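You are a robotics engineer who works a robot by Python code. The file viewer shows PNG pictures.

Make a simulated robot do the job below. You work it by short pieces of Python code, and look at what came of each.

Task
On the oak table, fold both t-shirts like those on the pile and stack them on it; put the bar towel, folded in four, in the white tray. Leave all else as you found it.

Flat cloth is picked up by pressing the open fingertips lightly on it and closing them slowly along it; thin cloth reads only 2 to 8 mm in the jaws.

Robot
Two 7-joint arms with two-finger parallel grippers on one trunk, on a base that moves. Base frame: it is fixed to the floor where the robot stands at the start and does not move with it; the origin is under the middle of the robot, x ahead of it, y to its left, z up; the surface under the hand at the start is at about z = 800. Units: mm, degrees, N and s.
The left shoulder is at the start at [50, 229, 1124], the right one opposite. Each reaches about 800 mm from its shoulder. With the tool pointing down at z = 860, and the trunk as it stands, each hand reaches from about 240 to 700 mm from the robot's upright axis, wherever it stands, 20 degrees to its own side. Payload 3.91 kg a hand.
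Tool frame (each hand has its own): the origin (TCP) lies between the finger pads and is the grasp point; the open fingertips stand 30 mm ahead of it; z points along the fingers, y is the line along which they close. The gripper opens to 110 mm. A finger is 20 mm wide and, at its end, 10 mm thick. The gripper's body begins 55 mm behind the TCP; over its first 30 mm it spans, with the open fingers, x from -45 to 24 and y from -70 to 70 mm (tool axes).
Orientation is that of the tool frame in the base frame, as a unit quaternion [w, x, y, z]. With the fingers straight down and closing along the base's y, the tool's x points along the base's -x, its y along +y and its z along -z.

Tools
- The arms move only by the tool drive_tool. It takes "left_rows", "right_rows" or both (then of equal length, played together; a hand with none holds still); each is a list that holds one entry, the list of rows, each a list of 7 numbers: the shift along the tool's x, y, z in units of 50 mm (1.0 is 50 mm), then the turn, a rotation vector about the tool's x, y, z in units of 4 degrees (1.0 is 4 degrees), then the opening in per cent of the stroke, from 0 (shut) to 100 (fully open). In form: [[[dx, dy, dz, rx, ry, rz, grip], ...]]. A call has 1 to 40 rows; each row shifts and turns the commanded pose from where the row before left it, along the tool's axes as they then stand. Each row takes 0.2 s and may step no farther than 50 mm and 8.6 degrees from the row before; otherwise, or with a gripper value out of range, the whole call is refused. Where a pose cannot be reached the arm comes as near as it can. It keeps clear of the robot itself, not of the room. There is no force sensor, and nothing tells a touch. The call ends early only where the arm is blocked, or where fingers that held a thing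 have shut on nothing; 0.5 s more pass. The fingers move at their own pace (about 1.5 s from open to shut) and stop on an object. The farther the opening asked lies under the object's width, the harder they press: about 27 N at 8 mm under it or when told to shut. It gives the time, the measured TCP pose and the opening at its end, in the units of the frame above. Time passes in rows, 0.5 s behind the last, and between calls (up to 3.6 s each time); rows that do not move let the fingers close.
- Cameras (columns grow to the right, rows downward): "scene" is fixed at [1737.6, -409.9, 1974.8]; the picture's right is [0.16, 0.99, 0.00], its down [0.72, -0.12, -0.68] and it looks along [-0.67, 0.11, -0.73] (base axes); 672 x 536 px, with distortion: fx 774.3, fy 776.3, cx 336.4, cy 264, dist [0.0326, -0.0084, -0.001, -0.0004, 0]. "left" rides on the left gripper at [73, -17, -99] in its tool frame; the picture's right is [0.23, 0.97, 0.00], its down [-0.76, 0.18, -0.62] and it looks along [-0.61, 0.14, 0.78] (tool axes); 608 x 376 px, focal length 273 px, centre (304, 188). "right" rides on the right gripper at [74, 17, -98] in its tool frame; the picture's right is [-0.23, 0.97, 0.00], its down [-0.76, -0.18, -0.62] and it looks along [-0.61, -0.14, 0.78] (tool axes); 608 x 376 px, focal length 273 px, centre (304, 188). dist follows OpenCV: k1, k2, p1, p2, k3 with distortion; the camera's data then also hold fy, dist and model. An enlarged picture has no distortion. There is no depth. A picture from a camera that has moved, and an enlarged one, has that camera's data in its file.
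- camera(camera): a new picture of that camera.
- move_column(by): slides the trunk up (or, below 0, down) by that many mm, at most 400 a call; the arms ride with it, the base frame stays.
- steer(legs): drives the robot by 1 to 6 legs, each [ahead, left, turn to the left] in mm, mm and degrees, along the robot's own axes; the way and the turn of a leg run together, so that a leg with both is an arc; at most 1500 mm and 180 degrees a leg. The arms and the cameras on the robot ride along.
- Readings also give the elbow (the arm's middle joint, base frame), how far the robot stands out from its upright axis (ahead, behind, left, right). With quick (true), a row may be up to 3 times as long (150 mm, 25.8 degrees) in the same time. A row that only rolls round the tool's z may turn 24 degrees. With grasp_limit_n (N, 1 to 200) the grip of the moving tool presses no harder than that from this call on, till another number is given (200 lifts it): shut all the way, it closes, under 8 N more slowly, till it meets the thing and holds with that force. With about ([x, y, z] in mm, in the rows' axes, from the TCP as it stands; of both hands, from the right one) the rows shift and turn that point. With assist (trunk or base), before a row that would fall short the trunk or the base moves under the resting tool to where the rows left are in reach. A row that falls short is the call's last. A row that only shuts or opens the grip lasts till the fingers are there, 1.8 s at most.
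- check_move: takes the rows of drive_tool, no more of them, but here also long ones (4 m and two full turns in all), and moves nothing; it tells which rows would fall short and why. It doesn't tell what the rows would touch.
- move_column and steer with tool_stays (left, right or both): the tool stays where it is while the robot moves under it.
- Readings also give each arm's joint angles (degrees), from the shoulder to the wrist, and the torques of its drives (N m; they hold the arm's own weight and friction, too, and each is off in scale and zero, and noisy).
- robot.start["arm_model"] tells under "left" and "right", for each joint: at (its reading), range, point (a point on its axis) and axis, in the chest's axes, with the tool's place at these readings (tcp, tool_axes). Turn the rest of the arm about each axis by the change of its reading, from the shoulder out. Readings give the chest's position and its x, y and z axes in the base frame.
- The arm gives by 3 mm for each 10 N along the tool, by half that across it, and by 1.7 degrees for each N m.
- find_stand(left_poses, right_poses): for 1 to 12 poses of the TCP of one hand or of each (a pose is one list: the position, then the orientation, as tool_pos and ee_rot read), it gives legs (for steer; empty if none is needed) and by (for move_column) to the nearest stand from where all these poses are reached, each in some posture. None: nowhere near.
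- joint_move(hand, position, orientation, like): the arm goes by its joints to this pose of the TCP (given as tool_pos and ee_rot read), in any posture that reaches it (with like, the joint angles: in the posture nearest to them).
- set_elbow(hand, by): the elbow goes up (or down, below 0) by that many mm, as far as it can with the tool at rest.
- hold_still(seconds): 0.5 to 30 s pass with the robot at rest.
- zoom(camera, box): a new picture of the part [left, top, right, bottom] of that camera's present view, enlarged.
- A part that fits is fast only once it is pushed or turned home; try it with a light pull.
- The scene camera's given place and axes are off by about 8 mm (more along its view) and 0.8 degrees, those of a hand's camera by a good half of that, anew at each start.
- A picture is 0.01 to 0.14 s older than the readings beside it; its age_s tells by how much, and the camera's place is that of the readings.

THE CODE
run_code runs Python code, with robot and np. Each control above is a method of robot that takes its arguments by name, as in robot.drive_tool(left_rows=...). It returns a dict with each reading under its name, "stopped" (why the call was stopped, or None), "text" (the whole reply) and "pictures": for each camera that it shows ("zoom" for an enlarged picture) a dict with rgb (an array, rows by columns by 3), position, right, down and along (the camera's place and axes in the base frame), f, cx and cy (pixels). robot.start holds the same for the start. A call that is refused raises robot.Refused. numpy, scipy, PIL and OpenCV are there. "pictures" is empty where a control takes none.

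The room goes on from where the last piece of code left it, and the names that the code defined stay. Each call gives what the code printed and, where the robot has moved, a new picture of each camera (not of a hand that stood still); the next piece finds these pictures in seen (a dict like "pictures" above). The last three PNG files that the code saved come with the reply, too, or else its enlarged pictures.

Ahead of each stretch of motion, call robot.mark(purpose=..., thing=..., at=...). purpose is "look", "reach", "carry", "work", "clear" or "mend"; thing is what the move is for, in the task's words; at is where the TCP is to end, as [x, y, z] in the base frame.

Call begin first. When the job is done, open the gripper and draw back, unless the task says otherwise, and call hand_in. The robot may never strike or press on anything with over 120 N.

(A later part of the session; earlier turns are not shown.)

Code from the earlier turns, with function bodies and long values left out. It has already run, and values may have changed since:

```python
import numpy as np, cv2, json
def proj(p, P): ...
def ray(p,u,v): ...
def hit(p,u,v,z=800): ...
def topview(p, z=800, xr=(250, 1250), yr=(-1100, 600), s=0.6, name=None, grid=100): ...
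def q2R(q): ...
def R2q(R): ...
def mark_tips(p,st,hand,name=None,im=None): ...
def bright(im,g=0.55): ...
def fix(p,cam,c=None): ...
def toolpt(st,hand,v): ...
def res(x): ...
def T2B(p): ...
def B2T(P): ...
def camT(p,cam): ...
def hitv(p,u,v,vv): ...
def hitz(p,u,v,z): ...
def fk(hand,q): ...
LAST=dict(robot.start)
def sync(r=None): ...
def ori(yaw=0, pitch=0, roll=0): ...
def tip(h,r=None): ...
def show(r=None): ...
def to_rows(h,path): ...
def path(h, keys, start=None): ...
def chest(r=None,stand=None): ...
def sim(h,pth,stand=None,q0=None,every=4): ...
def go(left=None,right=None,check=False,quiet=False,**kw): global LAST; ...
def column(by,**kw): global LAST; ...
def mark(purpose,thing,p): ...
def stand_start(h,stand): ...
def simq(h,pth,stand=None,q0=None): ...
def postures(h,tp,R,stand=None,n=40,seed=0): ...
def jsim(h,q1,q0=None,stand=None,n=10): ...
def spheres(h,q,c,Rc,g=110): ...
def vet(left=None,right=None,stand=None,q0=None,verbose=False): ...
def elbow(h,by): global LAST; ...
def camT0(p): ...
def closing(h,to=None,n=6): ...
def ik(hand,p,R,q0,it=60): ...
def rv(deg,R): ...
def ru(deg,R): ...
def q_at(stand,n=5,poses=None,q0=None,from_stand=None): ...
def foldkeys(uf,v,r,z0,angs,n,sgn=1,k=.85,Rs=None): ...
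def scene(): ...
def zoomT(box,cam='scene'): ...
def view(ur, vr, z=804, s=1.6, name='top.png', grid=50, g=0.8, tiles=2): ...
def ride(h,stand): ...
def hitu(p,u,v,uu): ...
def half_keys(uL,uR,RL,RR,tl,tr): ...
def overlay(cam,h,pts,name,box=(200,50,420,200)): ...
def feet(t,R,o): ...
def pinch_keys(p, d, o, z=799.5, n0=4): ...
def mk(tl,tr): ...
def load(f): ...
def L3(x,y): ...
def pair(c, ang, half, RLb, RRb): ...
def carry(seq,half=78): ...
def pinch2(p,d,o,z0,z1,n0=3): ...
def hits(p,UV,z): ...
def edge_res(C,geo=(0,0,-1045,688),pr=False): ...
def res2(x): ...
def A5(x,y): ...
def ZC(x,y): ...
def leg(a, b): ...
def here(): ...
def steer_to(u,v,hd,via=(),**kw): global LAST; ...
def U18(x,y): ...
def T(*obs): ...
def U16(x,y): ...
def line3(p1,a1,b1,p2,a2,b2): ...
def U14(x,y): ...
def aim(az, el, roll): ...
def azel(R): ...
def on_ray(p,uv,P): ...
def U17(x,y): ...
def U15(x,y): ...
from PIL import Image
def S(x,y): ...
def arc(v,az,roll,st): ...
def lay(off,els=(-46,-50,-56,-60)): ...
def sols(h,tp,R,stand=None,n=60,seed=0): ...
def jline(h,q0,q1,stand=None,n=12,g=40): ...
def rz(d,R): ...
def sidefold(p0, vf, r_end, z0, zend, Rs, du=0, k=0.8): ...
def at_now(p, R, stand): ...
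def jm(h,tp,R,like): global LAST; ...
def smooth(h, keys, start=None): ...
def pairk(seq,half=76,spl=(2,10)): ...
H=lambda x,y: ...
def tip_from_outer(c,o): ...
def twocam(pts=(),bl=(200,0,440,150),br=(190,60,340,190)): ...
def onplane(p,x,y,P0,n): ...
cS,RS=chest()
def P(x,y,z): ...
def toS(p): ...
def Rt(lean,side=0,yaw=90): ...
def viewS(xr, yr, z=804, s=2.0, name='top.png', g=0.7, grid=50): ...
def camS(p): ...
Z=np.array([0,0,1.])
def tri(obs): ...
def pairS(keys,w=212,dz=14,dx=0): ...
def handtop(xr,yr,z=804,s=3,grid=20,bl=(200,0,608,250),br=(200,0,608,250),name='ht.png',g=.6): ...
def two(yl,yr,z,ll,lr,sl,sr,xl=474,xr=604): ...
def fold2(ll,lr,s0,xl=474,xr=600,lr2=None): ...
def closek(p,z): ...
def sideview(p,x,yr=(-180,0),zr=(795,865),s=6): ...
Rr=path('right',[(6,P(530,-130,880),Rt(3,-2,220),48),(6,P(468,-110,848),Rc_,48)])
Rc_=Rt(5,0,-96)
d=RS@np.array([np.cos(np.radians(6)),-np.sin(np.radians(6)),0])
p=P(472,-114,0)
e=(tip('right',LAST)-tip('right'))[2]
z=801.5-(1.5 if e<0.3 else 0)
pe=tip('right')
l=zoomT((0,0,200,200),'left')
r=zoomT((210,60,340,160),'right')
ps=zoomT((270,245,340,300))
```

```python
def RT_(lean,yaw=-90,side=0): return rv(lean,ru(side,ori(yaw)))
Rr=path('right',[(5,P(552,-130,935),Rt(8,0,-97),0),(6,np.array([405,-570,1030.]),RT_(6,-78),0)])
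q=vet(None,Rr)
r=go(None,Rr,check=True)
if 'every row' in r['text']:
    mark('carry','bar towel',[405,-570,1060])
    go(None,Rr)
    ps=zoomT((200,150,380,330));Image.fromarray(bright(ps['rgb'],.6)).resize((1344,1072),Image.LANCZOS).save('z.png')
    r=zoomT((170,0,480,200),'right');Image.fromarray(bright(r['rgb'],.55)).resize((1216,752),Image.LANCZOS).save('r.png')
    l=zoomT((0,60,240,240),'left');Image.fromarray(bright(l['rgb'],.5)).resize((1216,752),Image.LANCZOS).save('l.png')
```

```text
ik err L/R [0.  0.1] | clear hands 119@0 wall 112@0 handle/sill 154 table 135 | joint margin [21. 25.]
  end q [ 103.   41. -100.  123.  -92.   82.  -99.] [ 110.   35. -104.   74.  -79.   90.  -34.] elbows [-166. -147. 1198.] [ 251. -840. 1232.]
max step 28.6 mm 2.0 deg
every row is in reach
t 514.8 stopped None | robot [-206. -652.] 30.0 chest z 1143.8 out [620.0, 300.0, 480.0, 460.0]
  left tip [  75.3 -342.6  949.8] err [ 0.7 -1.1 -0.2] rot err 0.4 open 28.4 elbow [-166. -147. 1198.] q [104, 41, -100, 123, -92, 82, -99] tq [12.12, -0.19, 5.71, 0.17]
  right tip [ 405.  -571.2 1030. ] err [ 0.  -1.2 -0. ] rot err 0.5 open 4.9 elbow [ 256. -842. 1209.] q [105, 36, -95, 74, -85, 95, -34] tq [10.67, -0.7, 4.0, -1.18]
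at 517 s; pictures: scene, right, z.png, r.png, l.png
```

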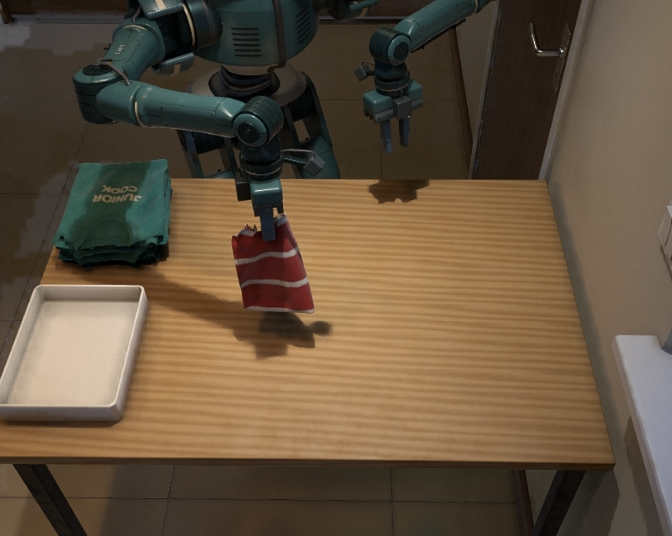

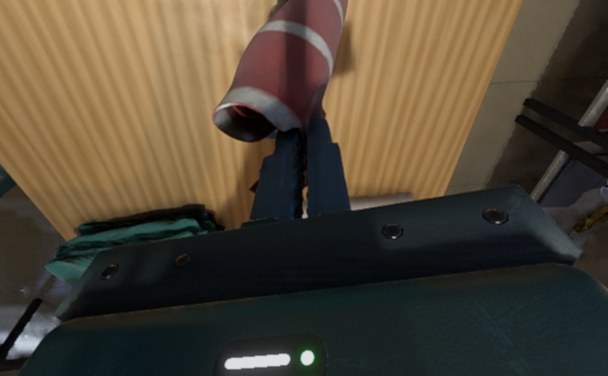

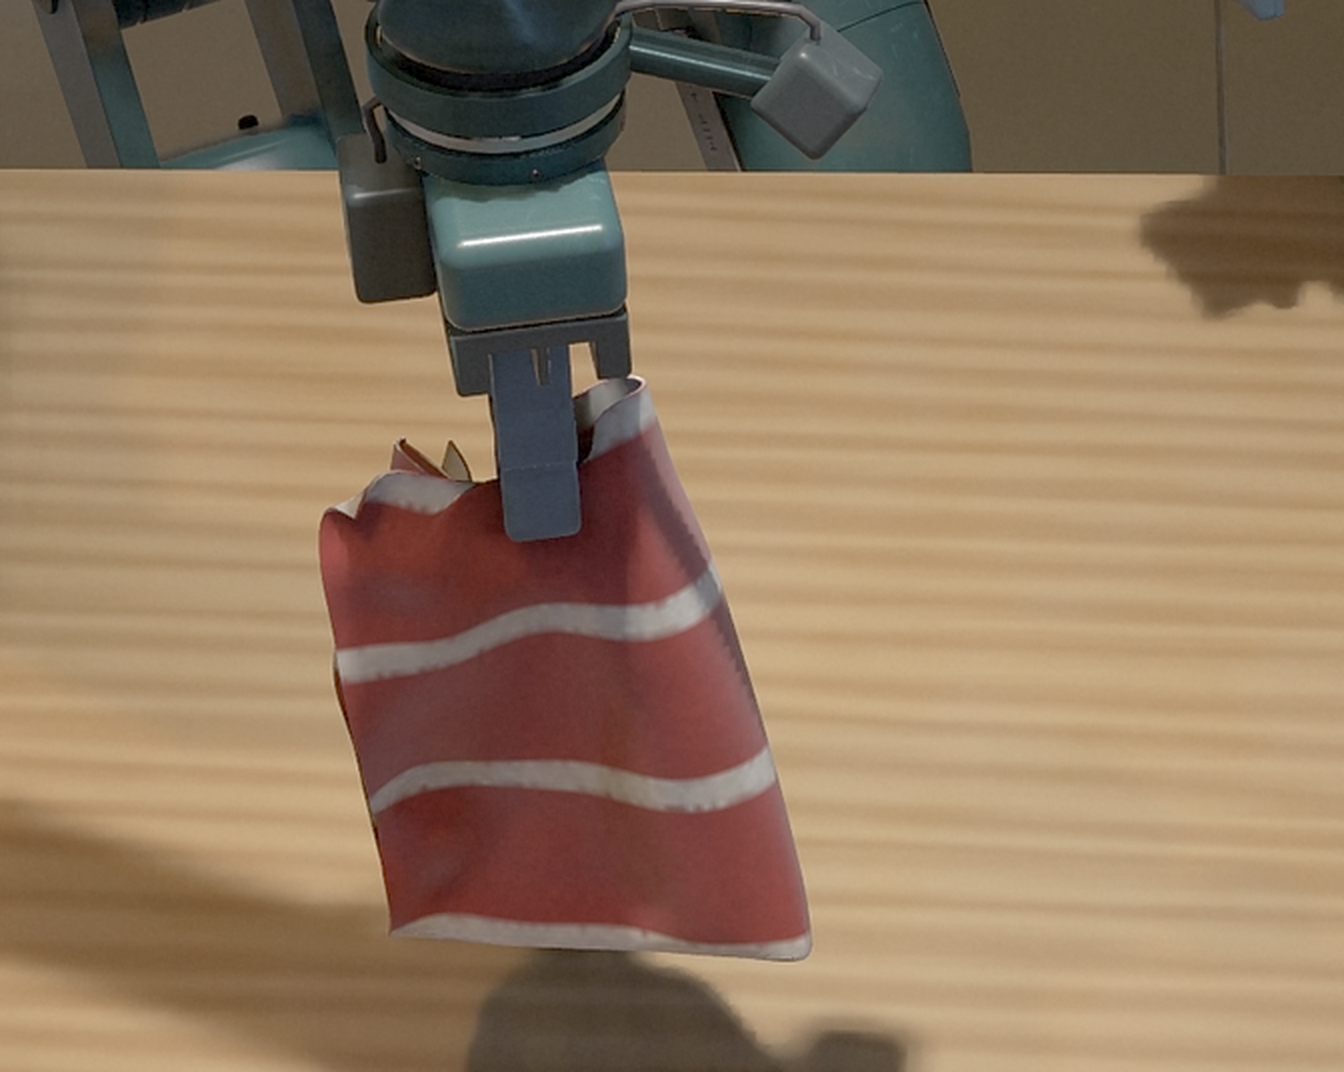

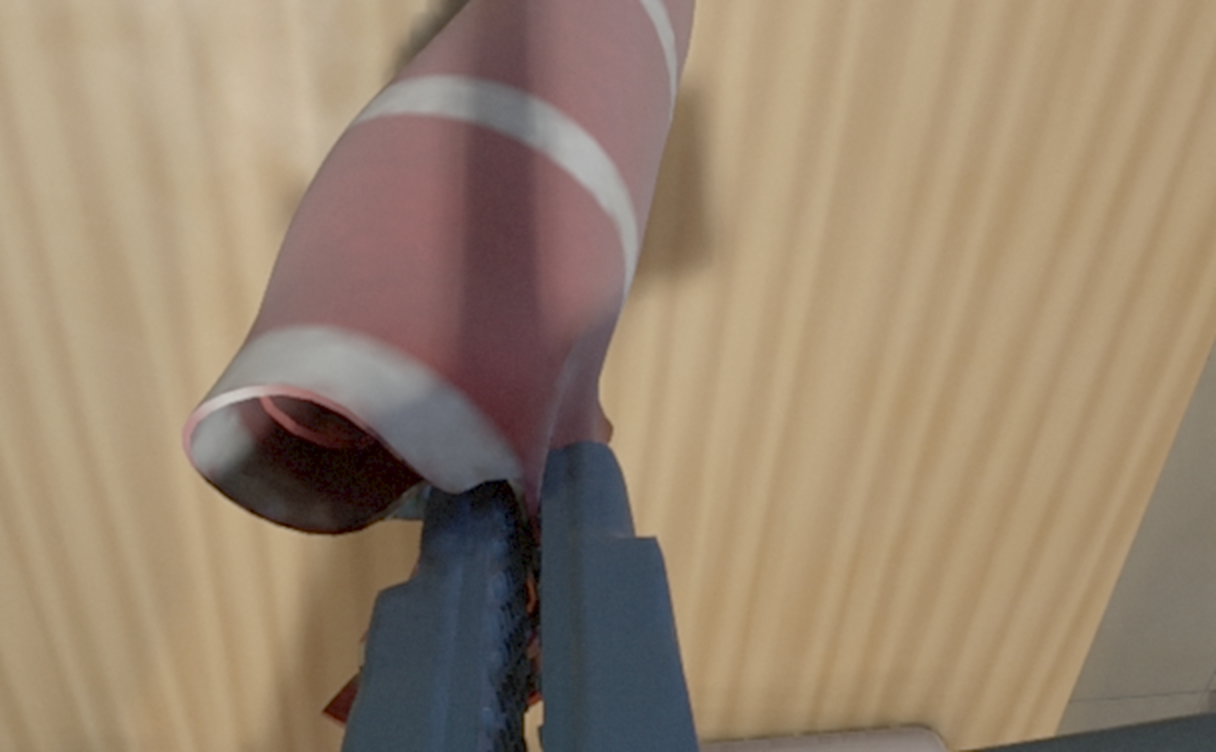

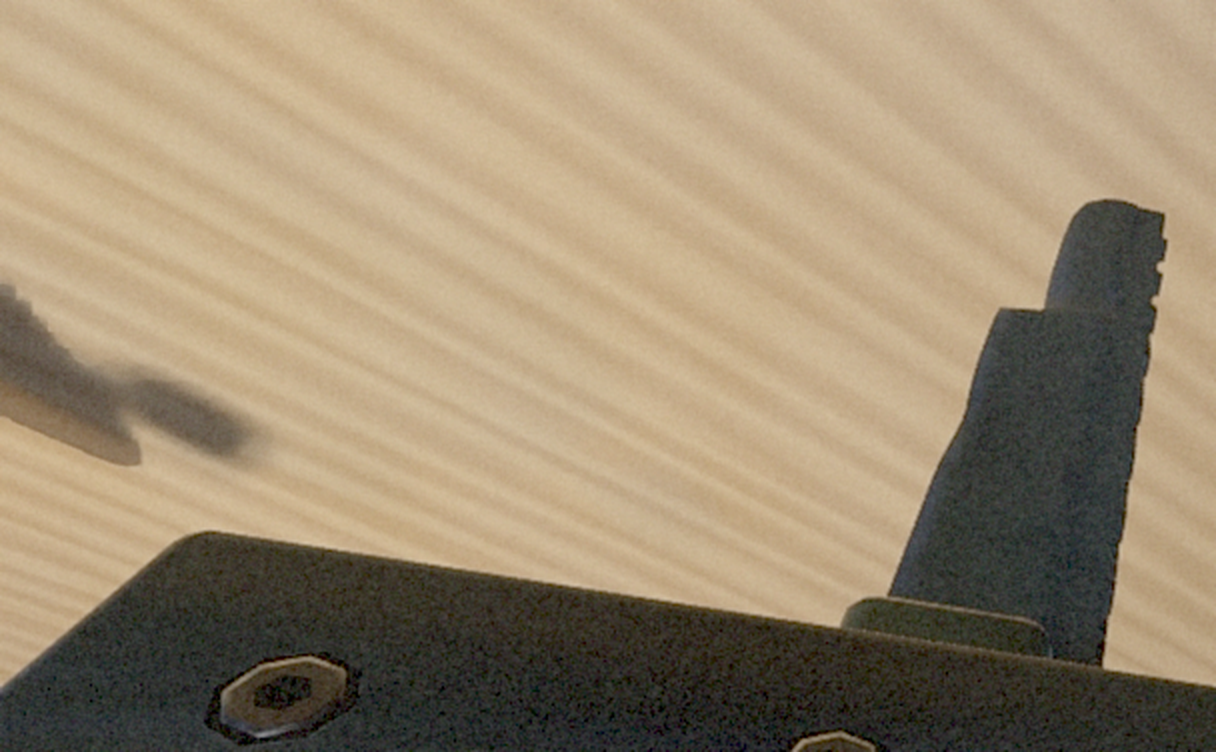

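```python
t0=tip('right',LAST)
for nm,(a,b),Ld in (('far right',(195,466),166),('far left',(404,479),168),('mid',(300,470),152)):
    for z in np.arange(860,930,1.):
        X=hit(ps,a,b,z)
        if np.linalg.norm(X-t0)<Ld: print(nm,(X-t0).round(0));break
Rr=path('right',[(6,[505,-745,1050],RT_(10,-82),0),(7,[548,-918,1045],RT_(12,-86),0),(5,[546,-922,975],RT_(12,-86),0)])
q=vet(None,Rr)
r=go(None,Rr,check=True)
Rr2=path('right',[(4,[500,-922,935],RT_(15,-88),0),(4,[455,-922,875],RT_(18,-90),0),(4,[436,-922,820],RT_(18,-90),0)],start=Rr[-1])
q2=vet(None,Rr2,q0=q)
```

```text
far right [  22.  -55. -155.]
far left [  37.   72. -147.]
mid [  30.   10. -148.]
ik err L/R [0.  0.2] | clear hands 291@0 wall 112@0 handle/sill 154 table 224 | joint margin [21. 25.]
  end q [ 104.   41. -100.  123.  -92.   82.  -99.] [ 109.   66. -111.   56.  -86.   80.  -75.] elbows [-166. -147. 1198.] [ 209. -998. 1182.]
max step 37.6 mm 0.9 deg
every row is in reach
ik err L/R [0. 0.] | clear hands 378@0 wall 112@0 handle/sill 154 table 79 | joint margin [21. 32.]
  end q [ 104.   41. -100.  123.  -92.   82.  -99.] [  94.   88. -115.   95. -105.   55.  -46.] elbows [-166. -147. 1198.] [  135. -1079.  1137.]
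at 517 s; pictures: scene
```

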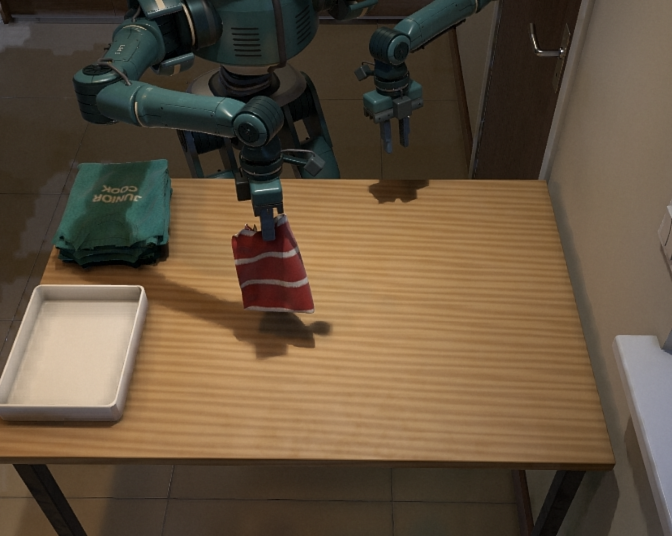

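```python
Rr=path('right',[(6,[500,-745,1048],RT_(10,-82),0),(8,[540,-918,1040],RT_(12,-87),0),(5,[538,-924,975],RT_(12,-88),0)])
mark('carry','bar towel',[427,-924,848])
go(None,Rr)
ps=zoomT((0,230,200,430));Image.fromarray(bright(ps['rgb'],.75)).resize((1344,1072),Image.LANCZOS).save('z.png')
r=zoomT((100,0,560,280),'right');Image.fromarray(bright(r['rgb'],.65)).resize((1216,752),Image.LANCZOS).save('r.png')
```

```text
t 521.0 stopped None | robot [-206. -652.] 30.0 chest z 1143.7 out [550.0, 300.0, 480.0, 650.0]
  left tip [  75.4 -342.8  949.8] err [ 0.9 -1.3 -0.2] rot err 0.4 open 28.4 elbow [-166. -147. 1197.] q [104, 41, -100, 123, -92, 82, -99] tq [11.73, -0.05, 5.79, 0.21]
  right tip [ 538.8 -924.4  973.3] err [ 0.8 -0.4 -1.7] rot err 0.5 open 4.9 elbow [  204. -1009.  1164.] q [100, 69, -96, 59, -93, 83, -72] tq [7.69, -1.2, 3.89, -0.27]
at 522 s; pictures: scene, right, z.png, r.png
```

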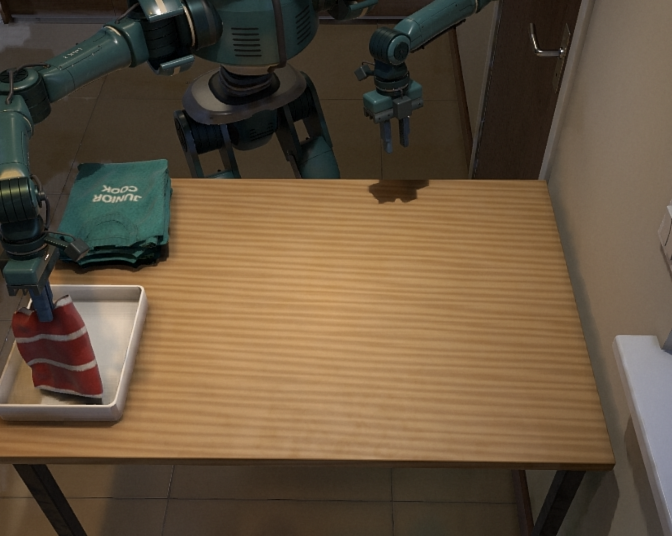

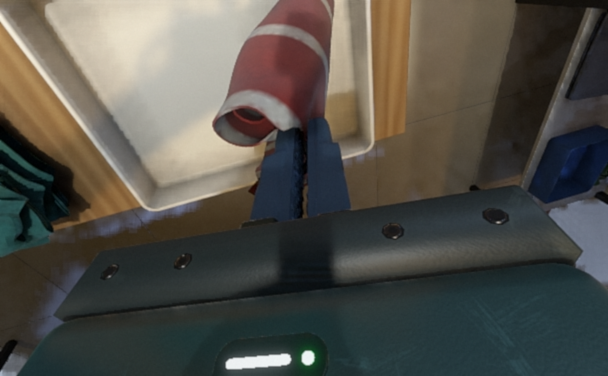

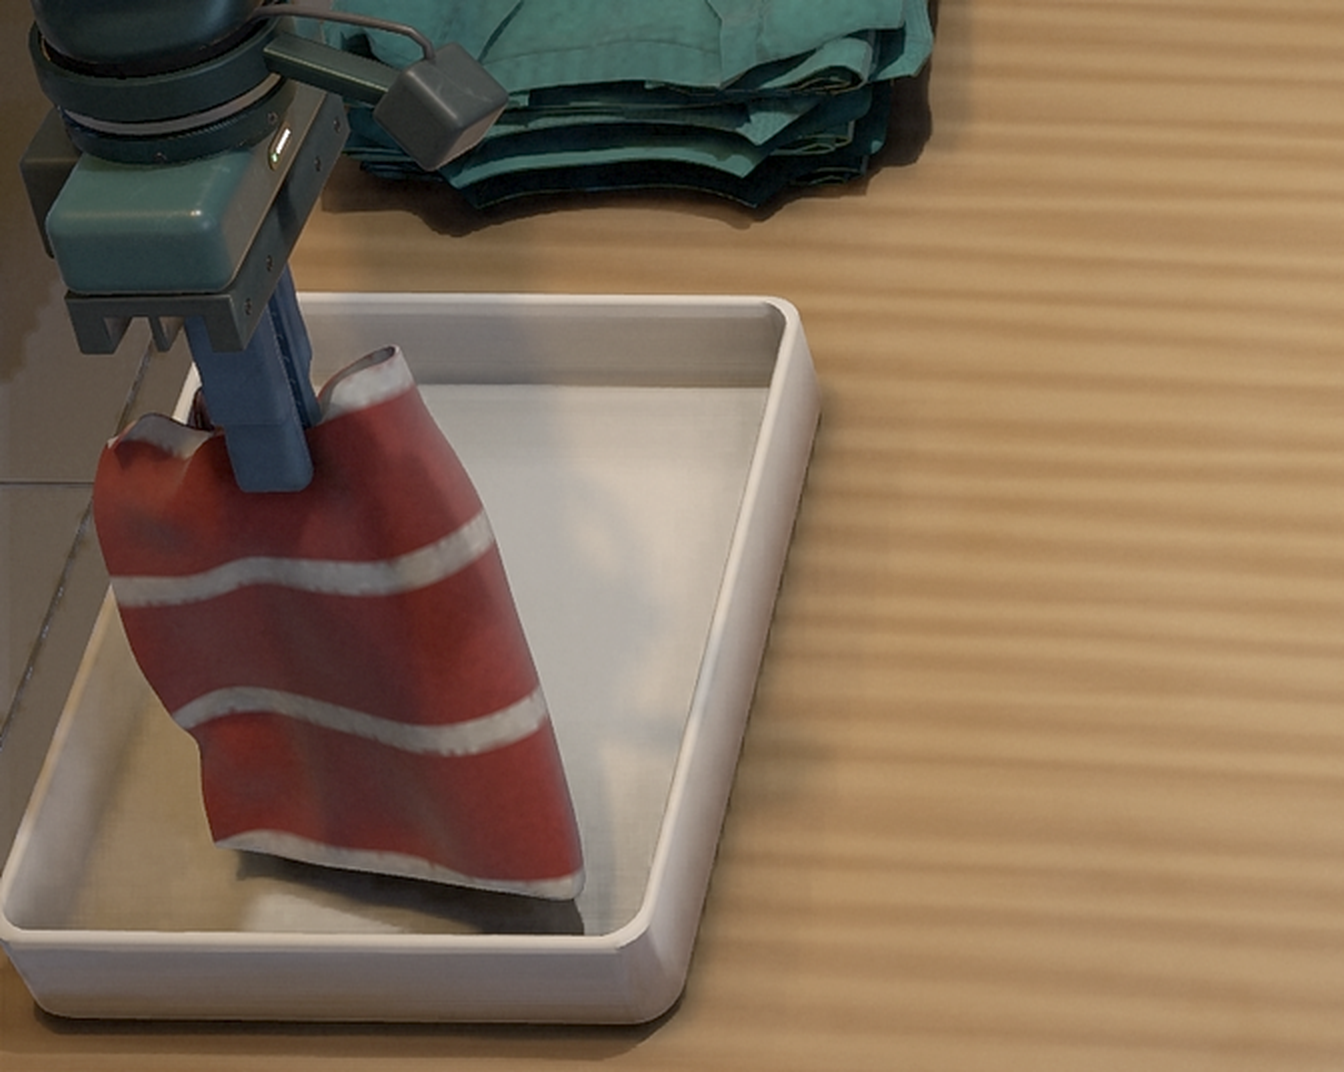

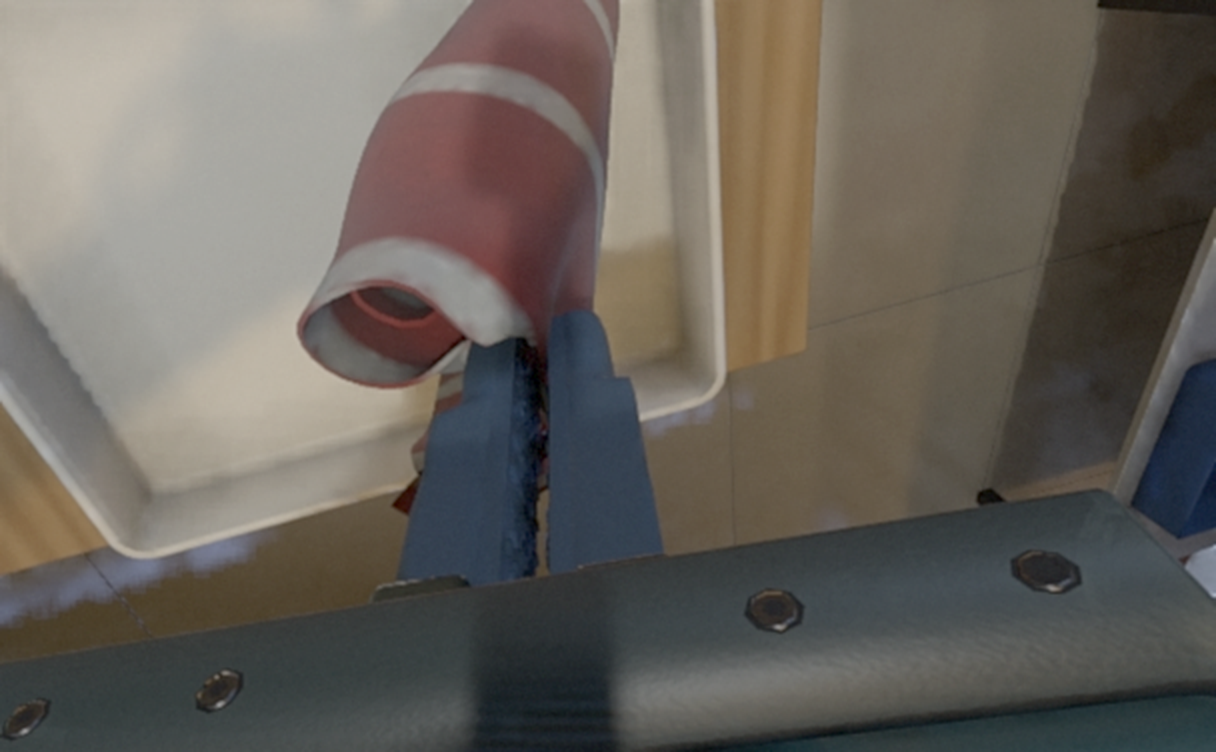

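```python
Rr=path('right',[(2,[530,-924,957],RT_(13,-88),0),(4,[492,-923,928],RT_(15,-89),0),(4,[454,-922,878],RT_(18,-90),0),(5,[431,-921,824],RT_(20,-90),0)])
q=vet(None,Rr)
r=go(None,Rr,check=True)
if 'every row' in r['text']:
    go(None,Rr)
    ps=zoomT((0,260,170,430));Image.fromarray(bright(ps['rgb'],.75)).resize((1344,1072),Image.LANCZOS).save('z.png')
    r=zoomT((100,0,560,280),'right');Image.fromarray(bright(r['rgb'],.65)).resize((1216,752),Image.LANCZOS).save('r.png')
```

```text
ik err L/R [0. 0.] | clear hands 378@0 wall 112@0 handle/sill 154 table 81 | joint margin [21. 33.]
  end q [ 104.   41. -100.  123.  -92.   82.  -99.] [  86.   90. -107.   98. -109.   55.  -43.] elbows [-166. -147. 1198.] [  127. -1085.  1136.]
max step 17.0 mm 0.8 deg
every row is in reach
t 525.3 stopped None | robot [-206. -652.] 30.0 chest z 1143.7 out [450.0, 300.0, 480.0, 590.0]
  left tip [  75.4 -342.7  949.8] err [ 0.8 -1.2 -0.2] rot err 0.4 open 28.4 elbow [-166. -147. 1197.] q [104, 41, -100, 123, -92, 82, -99] tq [11.66, -0.21, 5.67, 0.34]
  right tip [ 432.1 -920.8  822.4] err [ 1.1  0.2 -1.6] rot err 0.2 open 4.9 elbow [  128. -1084.  1136.] q [83, 89, -104, 98, -108, 55, -43] tq [4.15, 1.14, 4.28, -0.27]
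at 525 s; pictures: scene, right, z.png, r.png
```

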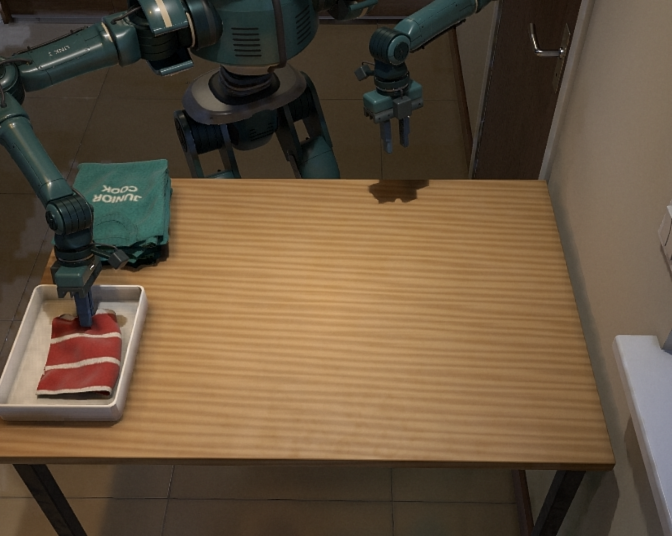

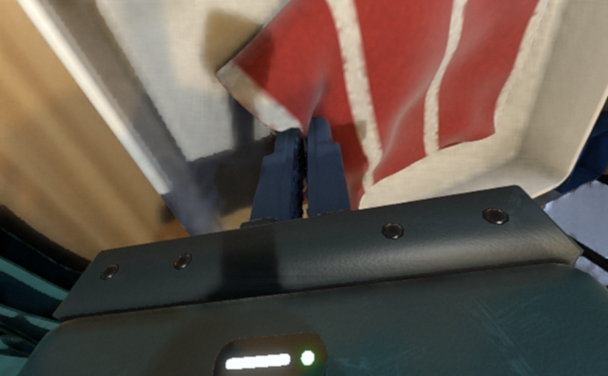

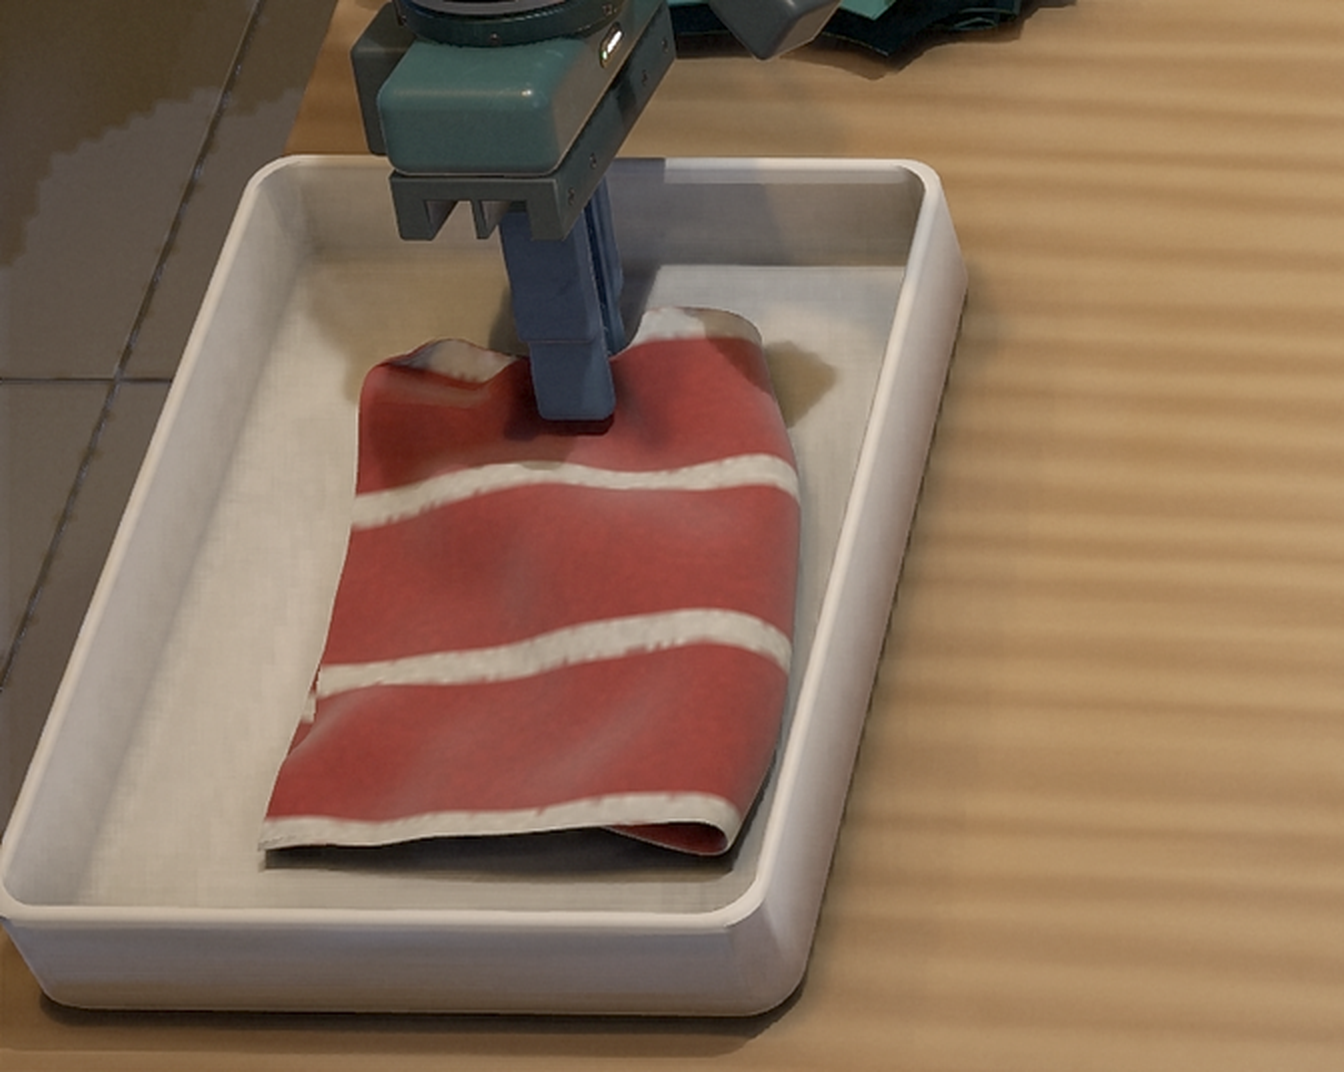

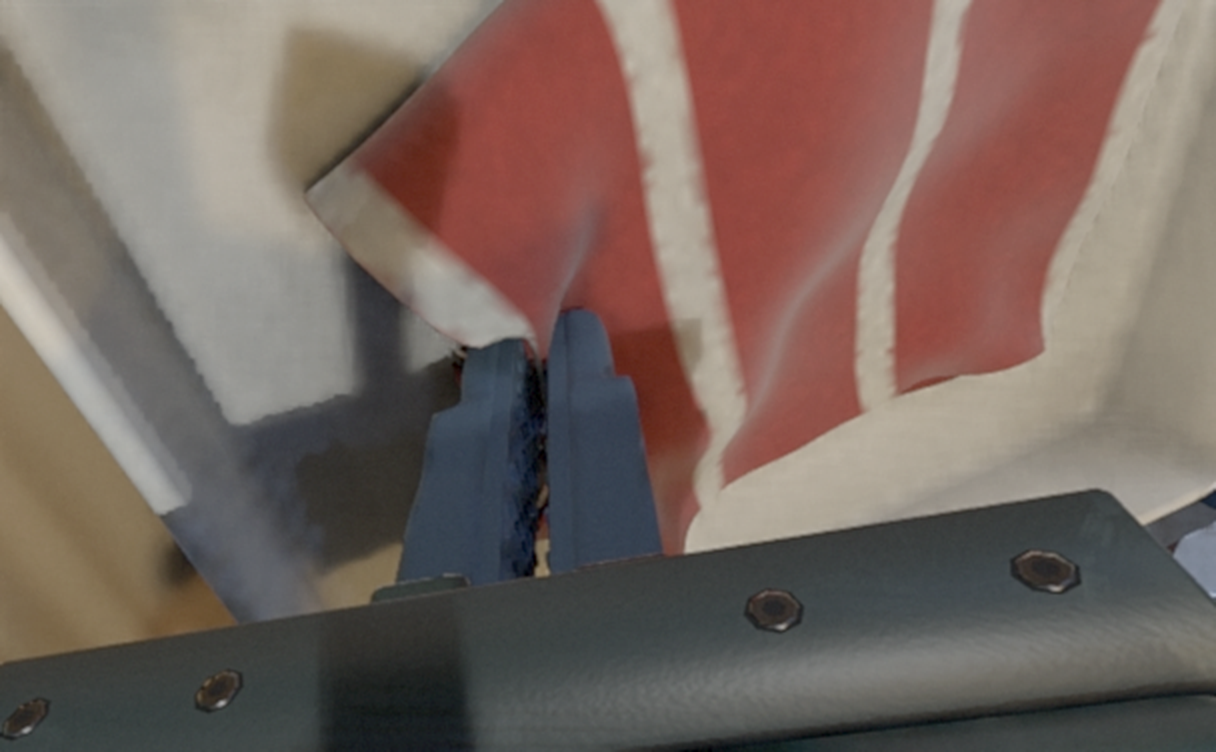

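```python
ps=zoomT((25,345,125,412));Image.fromarray(bright(ps['rgb'],.55)).resize((1344,1072),Image.LANCZOS).save('z.png')
pt=zoomT((10,290,150,415))
a=topview(pt,z=815,xr=(355,630),yr=(-1030,-815),s=4,grid=20);Image.fromarray(bright(np.array(a),.7)).save('top.png')
r=zoomT((300,0,608,210),'right');Image.fromarray(bright(r['rgb'],.65)).resize((1216,752),Image.LANCZOS).save('r.png')
```

```text
at 525 s; pictures: z.png, top.png, r.png
```

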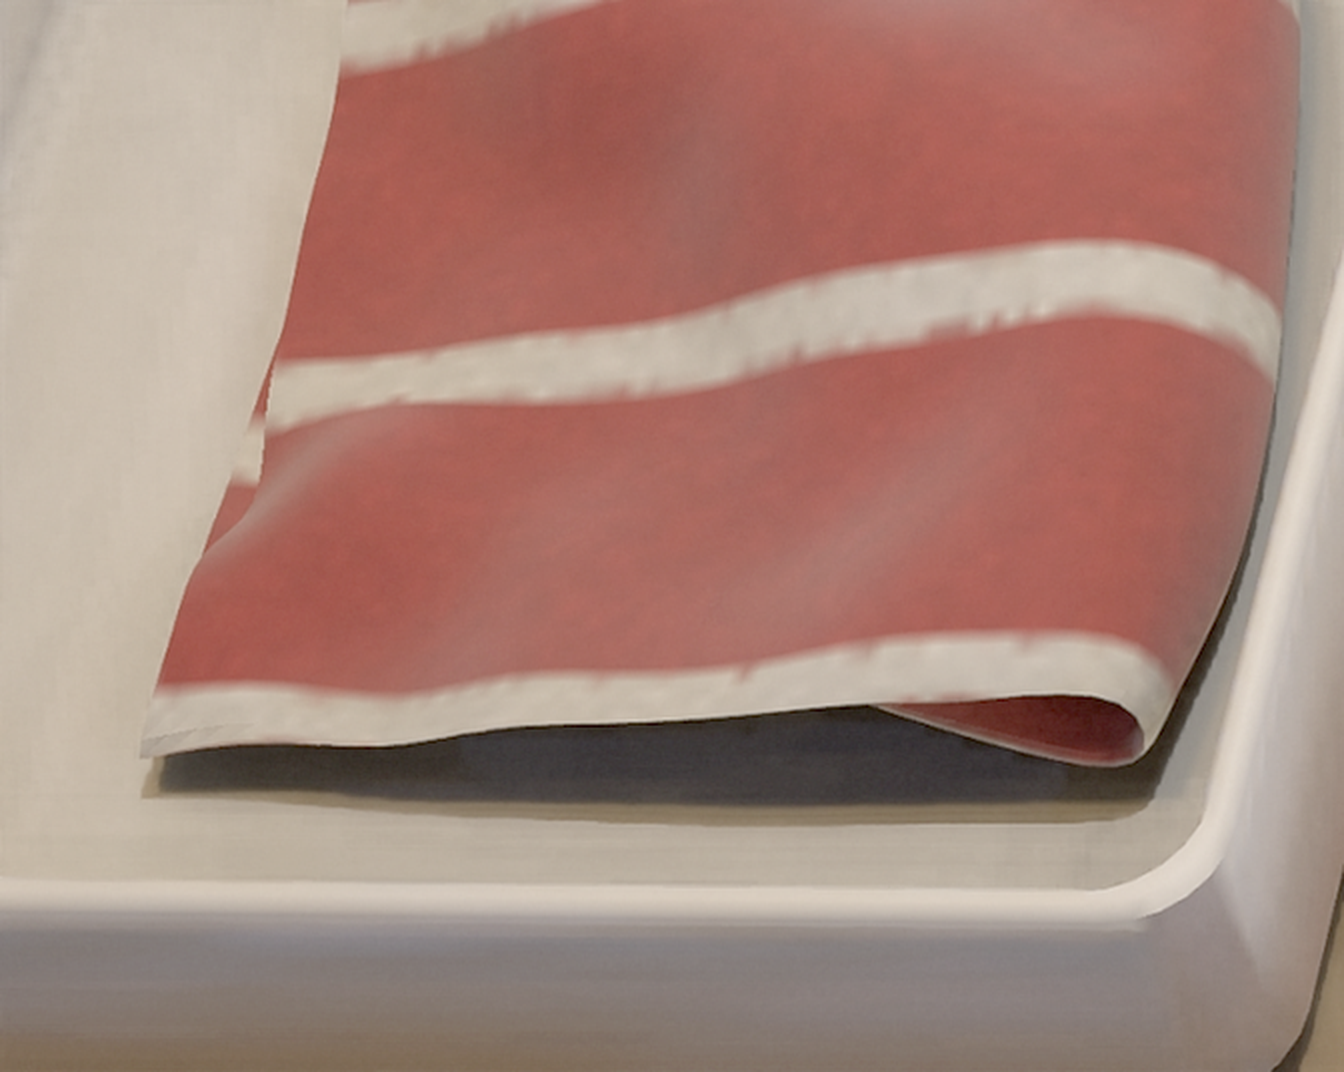

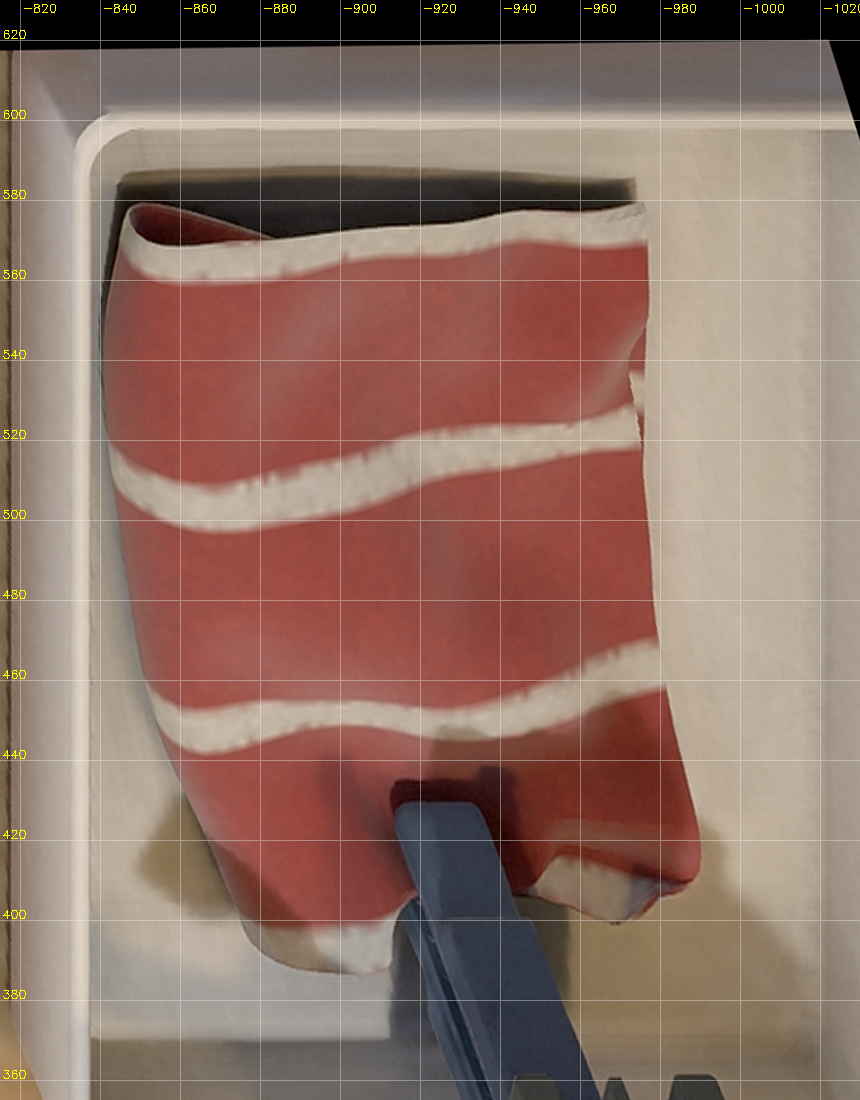

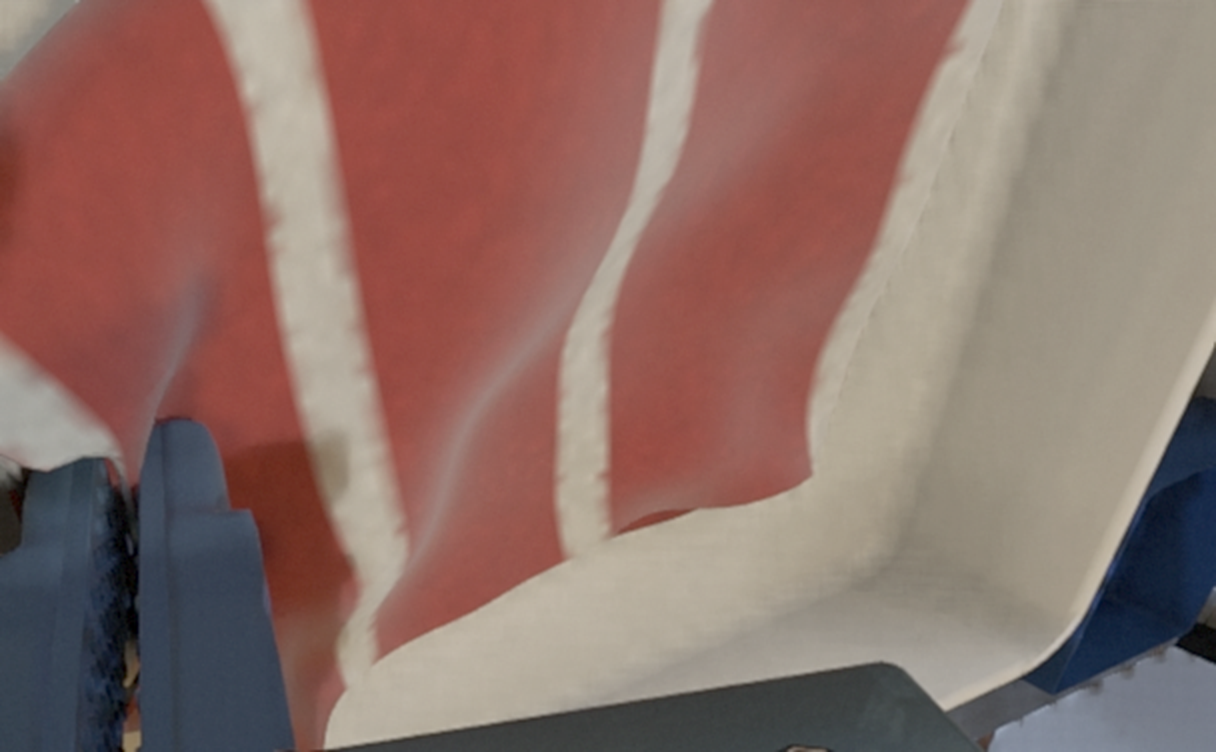

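```python
A=path('right',[(4,[470,-925,900],RT_(20,-90),0),(5,[535,-935,1010],RT_(22,-90),0),(6,[632,-942,1032],RT_(30,-90),0)])
q=vet(None,A)
B=path('right',[(4,[622,-942,975],RT_(32,-90),0),(4,[568,-941,945],RT_(34,-90),0),(4,[522,-939,898],RT_(34,-90),0),(3,[492,-937,868],RT_(32,-90),0),(3,[466,-935,853],RT_(28,-90),0),(3,[440,-932,838],RT_(22,-90),0),(3,[418,-929,823],RT_(16,-90),0)],start=A[-1])
q2=vet(None,B,q0=q)
r=go(None,A+B,check=True)
# gripper body against the tray's near rim and the pile
for p_,R_,g_ in B[-9:]:
    c1=[p_+R_@np.array([0,s*70,-85.]) for s in (-1,1)];c1=min(c1,key=lambda c:c[2]);print(p_.round(0),'low corner',c1.round(0))
```

```text
ik err L/R [0. 0.] | clear hands 370@14 wall 112@0 handle/sill 154 table 99 | joint margin [21. 34.]
  end q [ 104.   41. -100.  123.  -92.   82.  -99.] [  99.   61.  -88.   41. -100.   71.  -80.] elbows [-166. -147. 1198.] [ 227. -971. 1172.]
ik err L/R [0.  0.2] | clear hands 371@0 wall 112@0 handle/sill 154 table 85 | joint margin [21. 41.]
  end q [ 104.   41. -100.  123.  -92.   82.  -99.] [  80.   90. -100.   98. -104.   58.  -47.] elbows [-166. -147. 1198.] [  123. -1087.  1137.]
max step 29.5 mm 2.0 deg
every row is in reach
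[ 483. -936.  862.] low corner [ 379. -936.  900.]
[ 475. -936.  858.] low corner [ 372. -936.  897.]
[ 466. -935.  853.] low corner [ 364. -935.  895.]
[ 457. -934.  848.] low corner [ 357. -934.  894.]
[ 448. -933.  843.] low corner [ 350. -933.  892.]
[ 440. -932.  838.] low corner [ 343. -932.  891.]
[ 432. -931.  833.] low corner [ 337. -931.  889.]
[ 425. -930.  828.] low corner [ 332. -930.  887.]
[ 418. -929.  823.] low corner [ 327. -929.  885.]
at 525 s; pictures: scene
```

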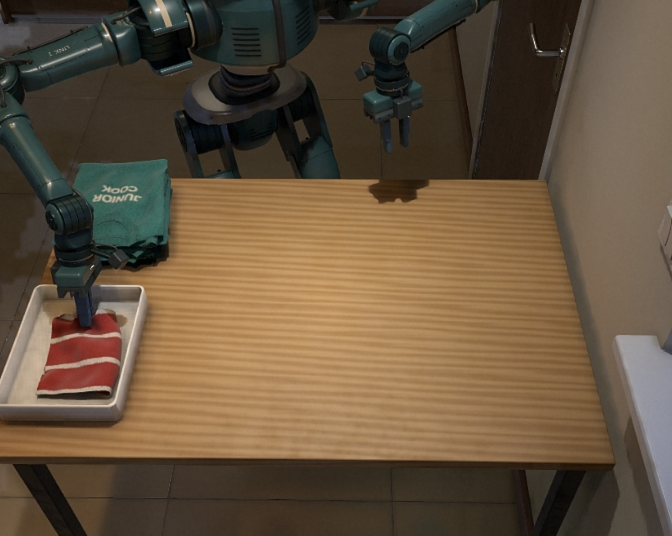

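```python
mark('mend','bar towel',[617,-942,1058])
go(None,A)
ps=zoomT((0,270,170,450));Image.fromarray(bright(ps['rgb'],.75)).resize((1344,1072),Image.LANCZOS).save('z.png')
r=zoomT((150,0,560,250),'right');Image.fromarray(bright(r['rgb'],.65)).resize((1216,752),Image.LANCZOS).save('r.png')
```

```text
t 529.0 stopped None | robot [-206. -652.] 30.0 chest z 1143.2 out [600.0, 300.0, 480.0, 700.0]
  left tip [  75.4 -342.8  949.8] err [ 0.9 -1.3 -0.2] rot err 0.4 open 28.4 elbow [-166. -147. 1198.] q [104, 41, -100, 123, -92, 82, -99] tq [11.61, 0.02, 5.8, 0.25]
  right tip [ 632.7 -942.3 1031.2] err [ 0.7 -0.3 -0.8] rot err 0.2 open 4.9 elbow [ 226. -972. 1176.] q [102, 61, -93, 40, -97, 69, -80] tq [8.88, -1.3, 2.99, 0.28]
at 531 s; pictures: scene, right, z.png, r.png
```

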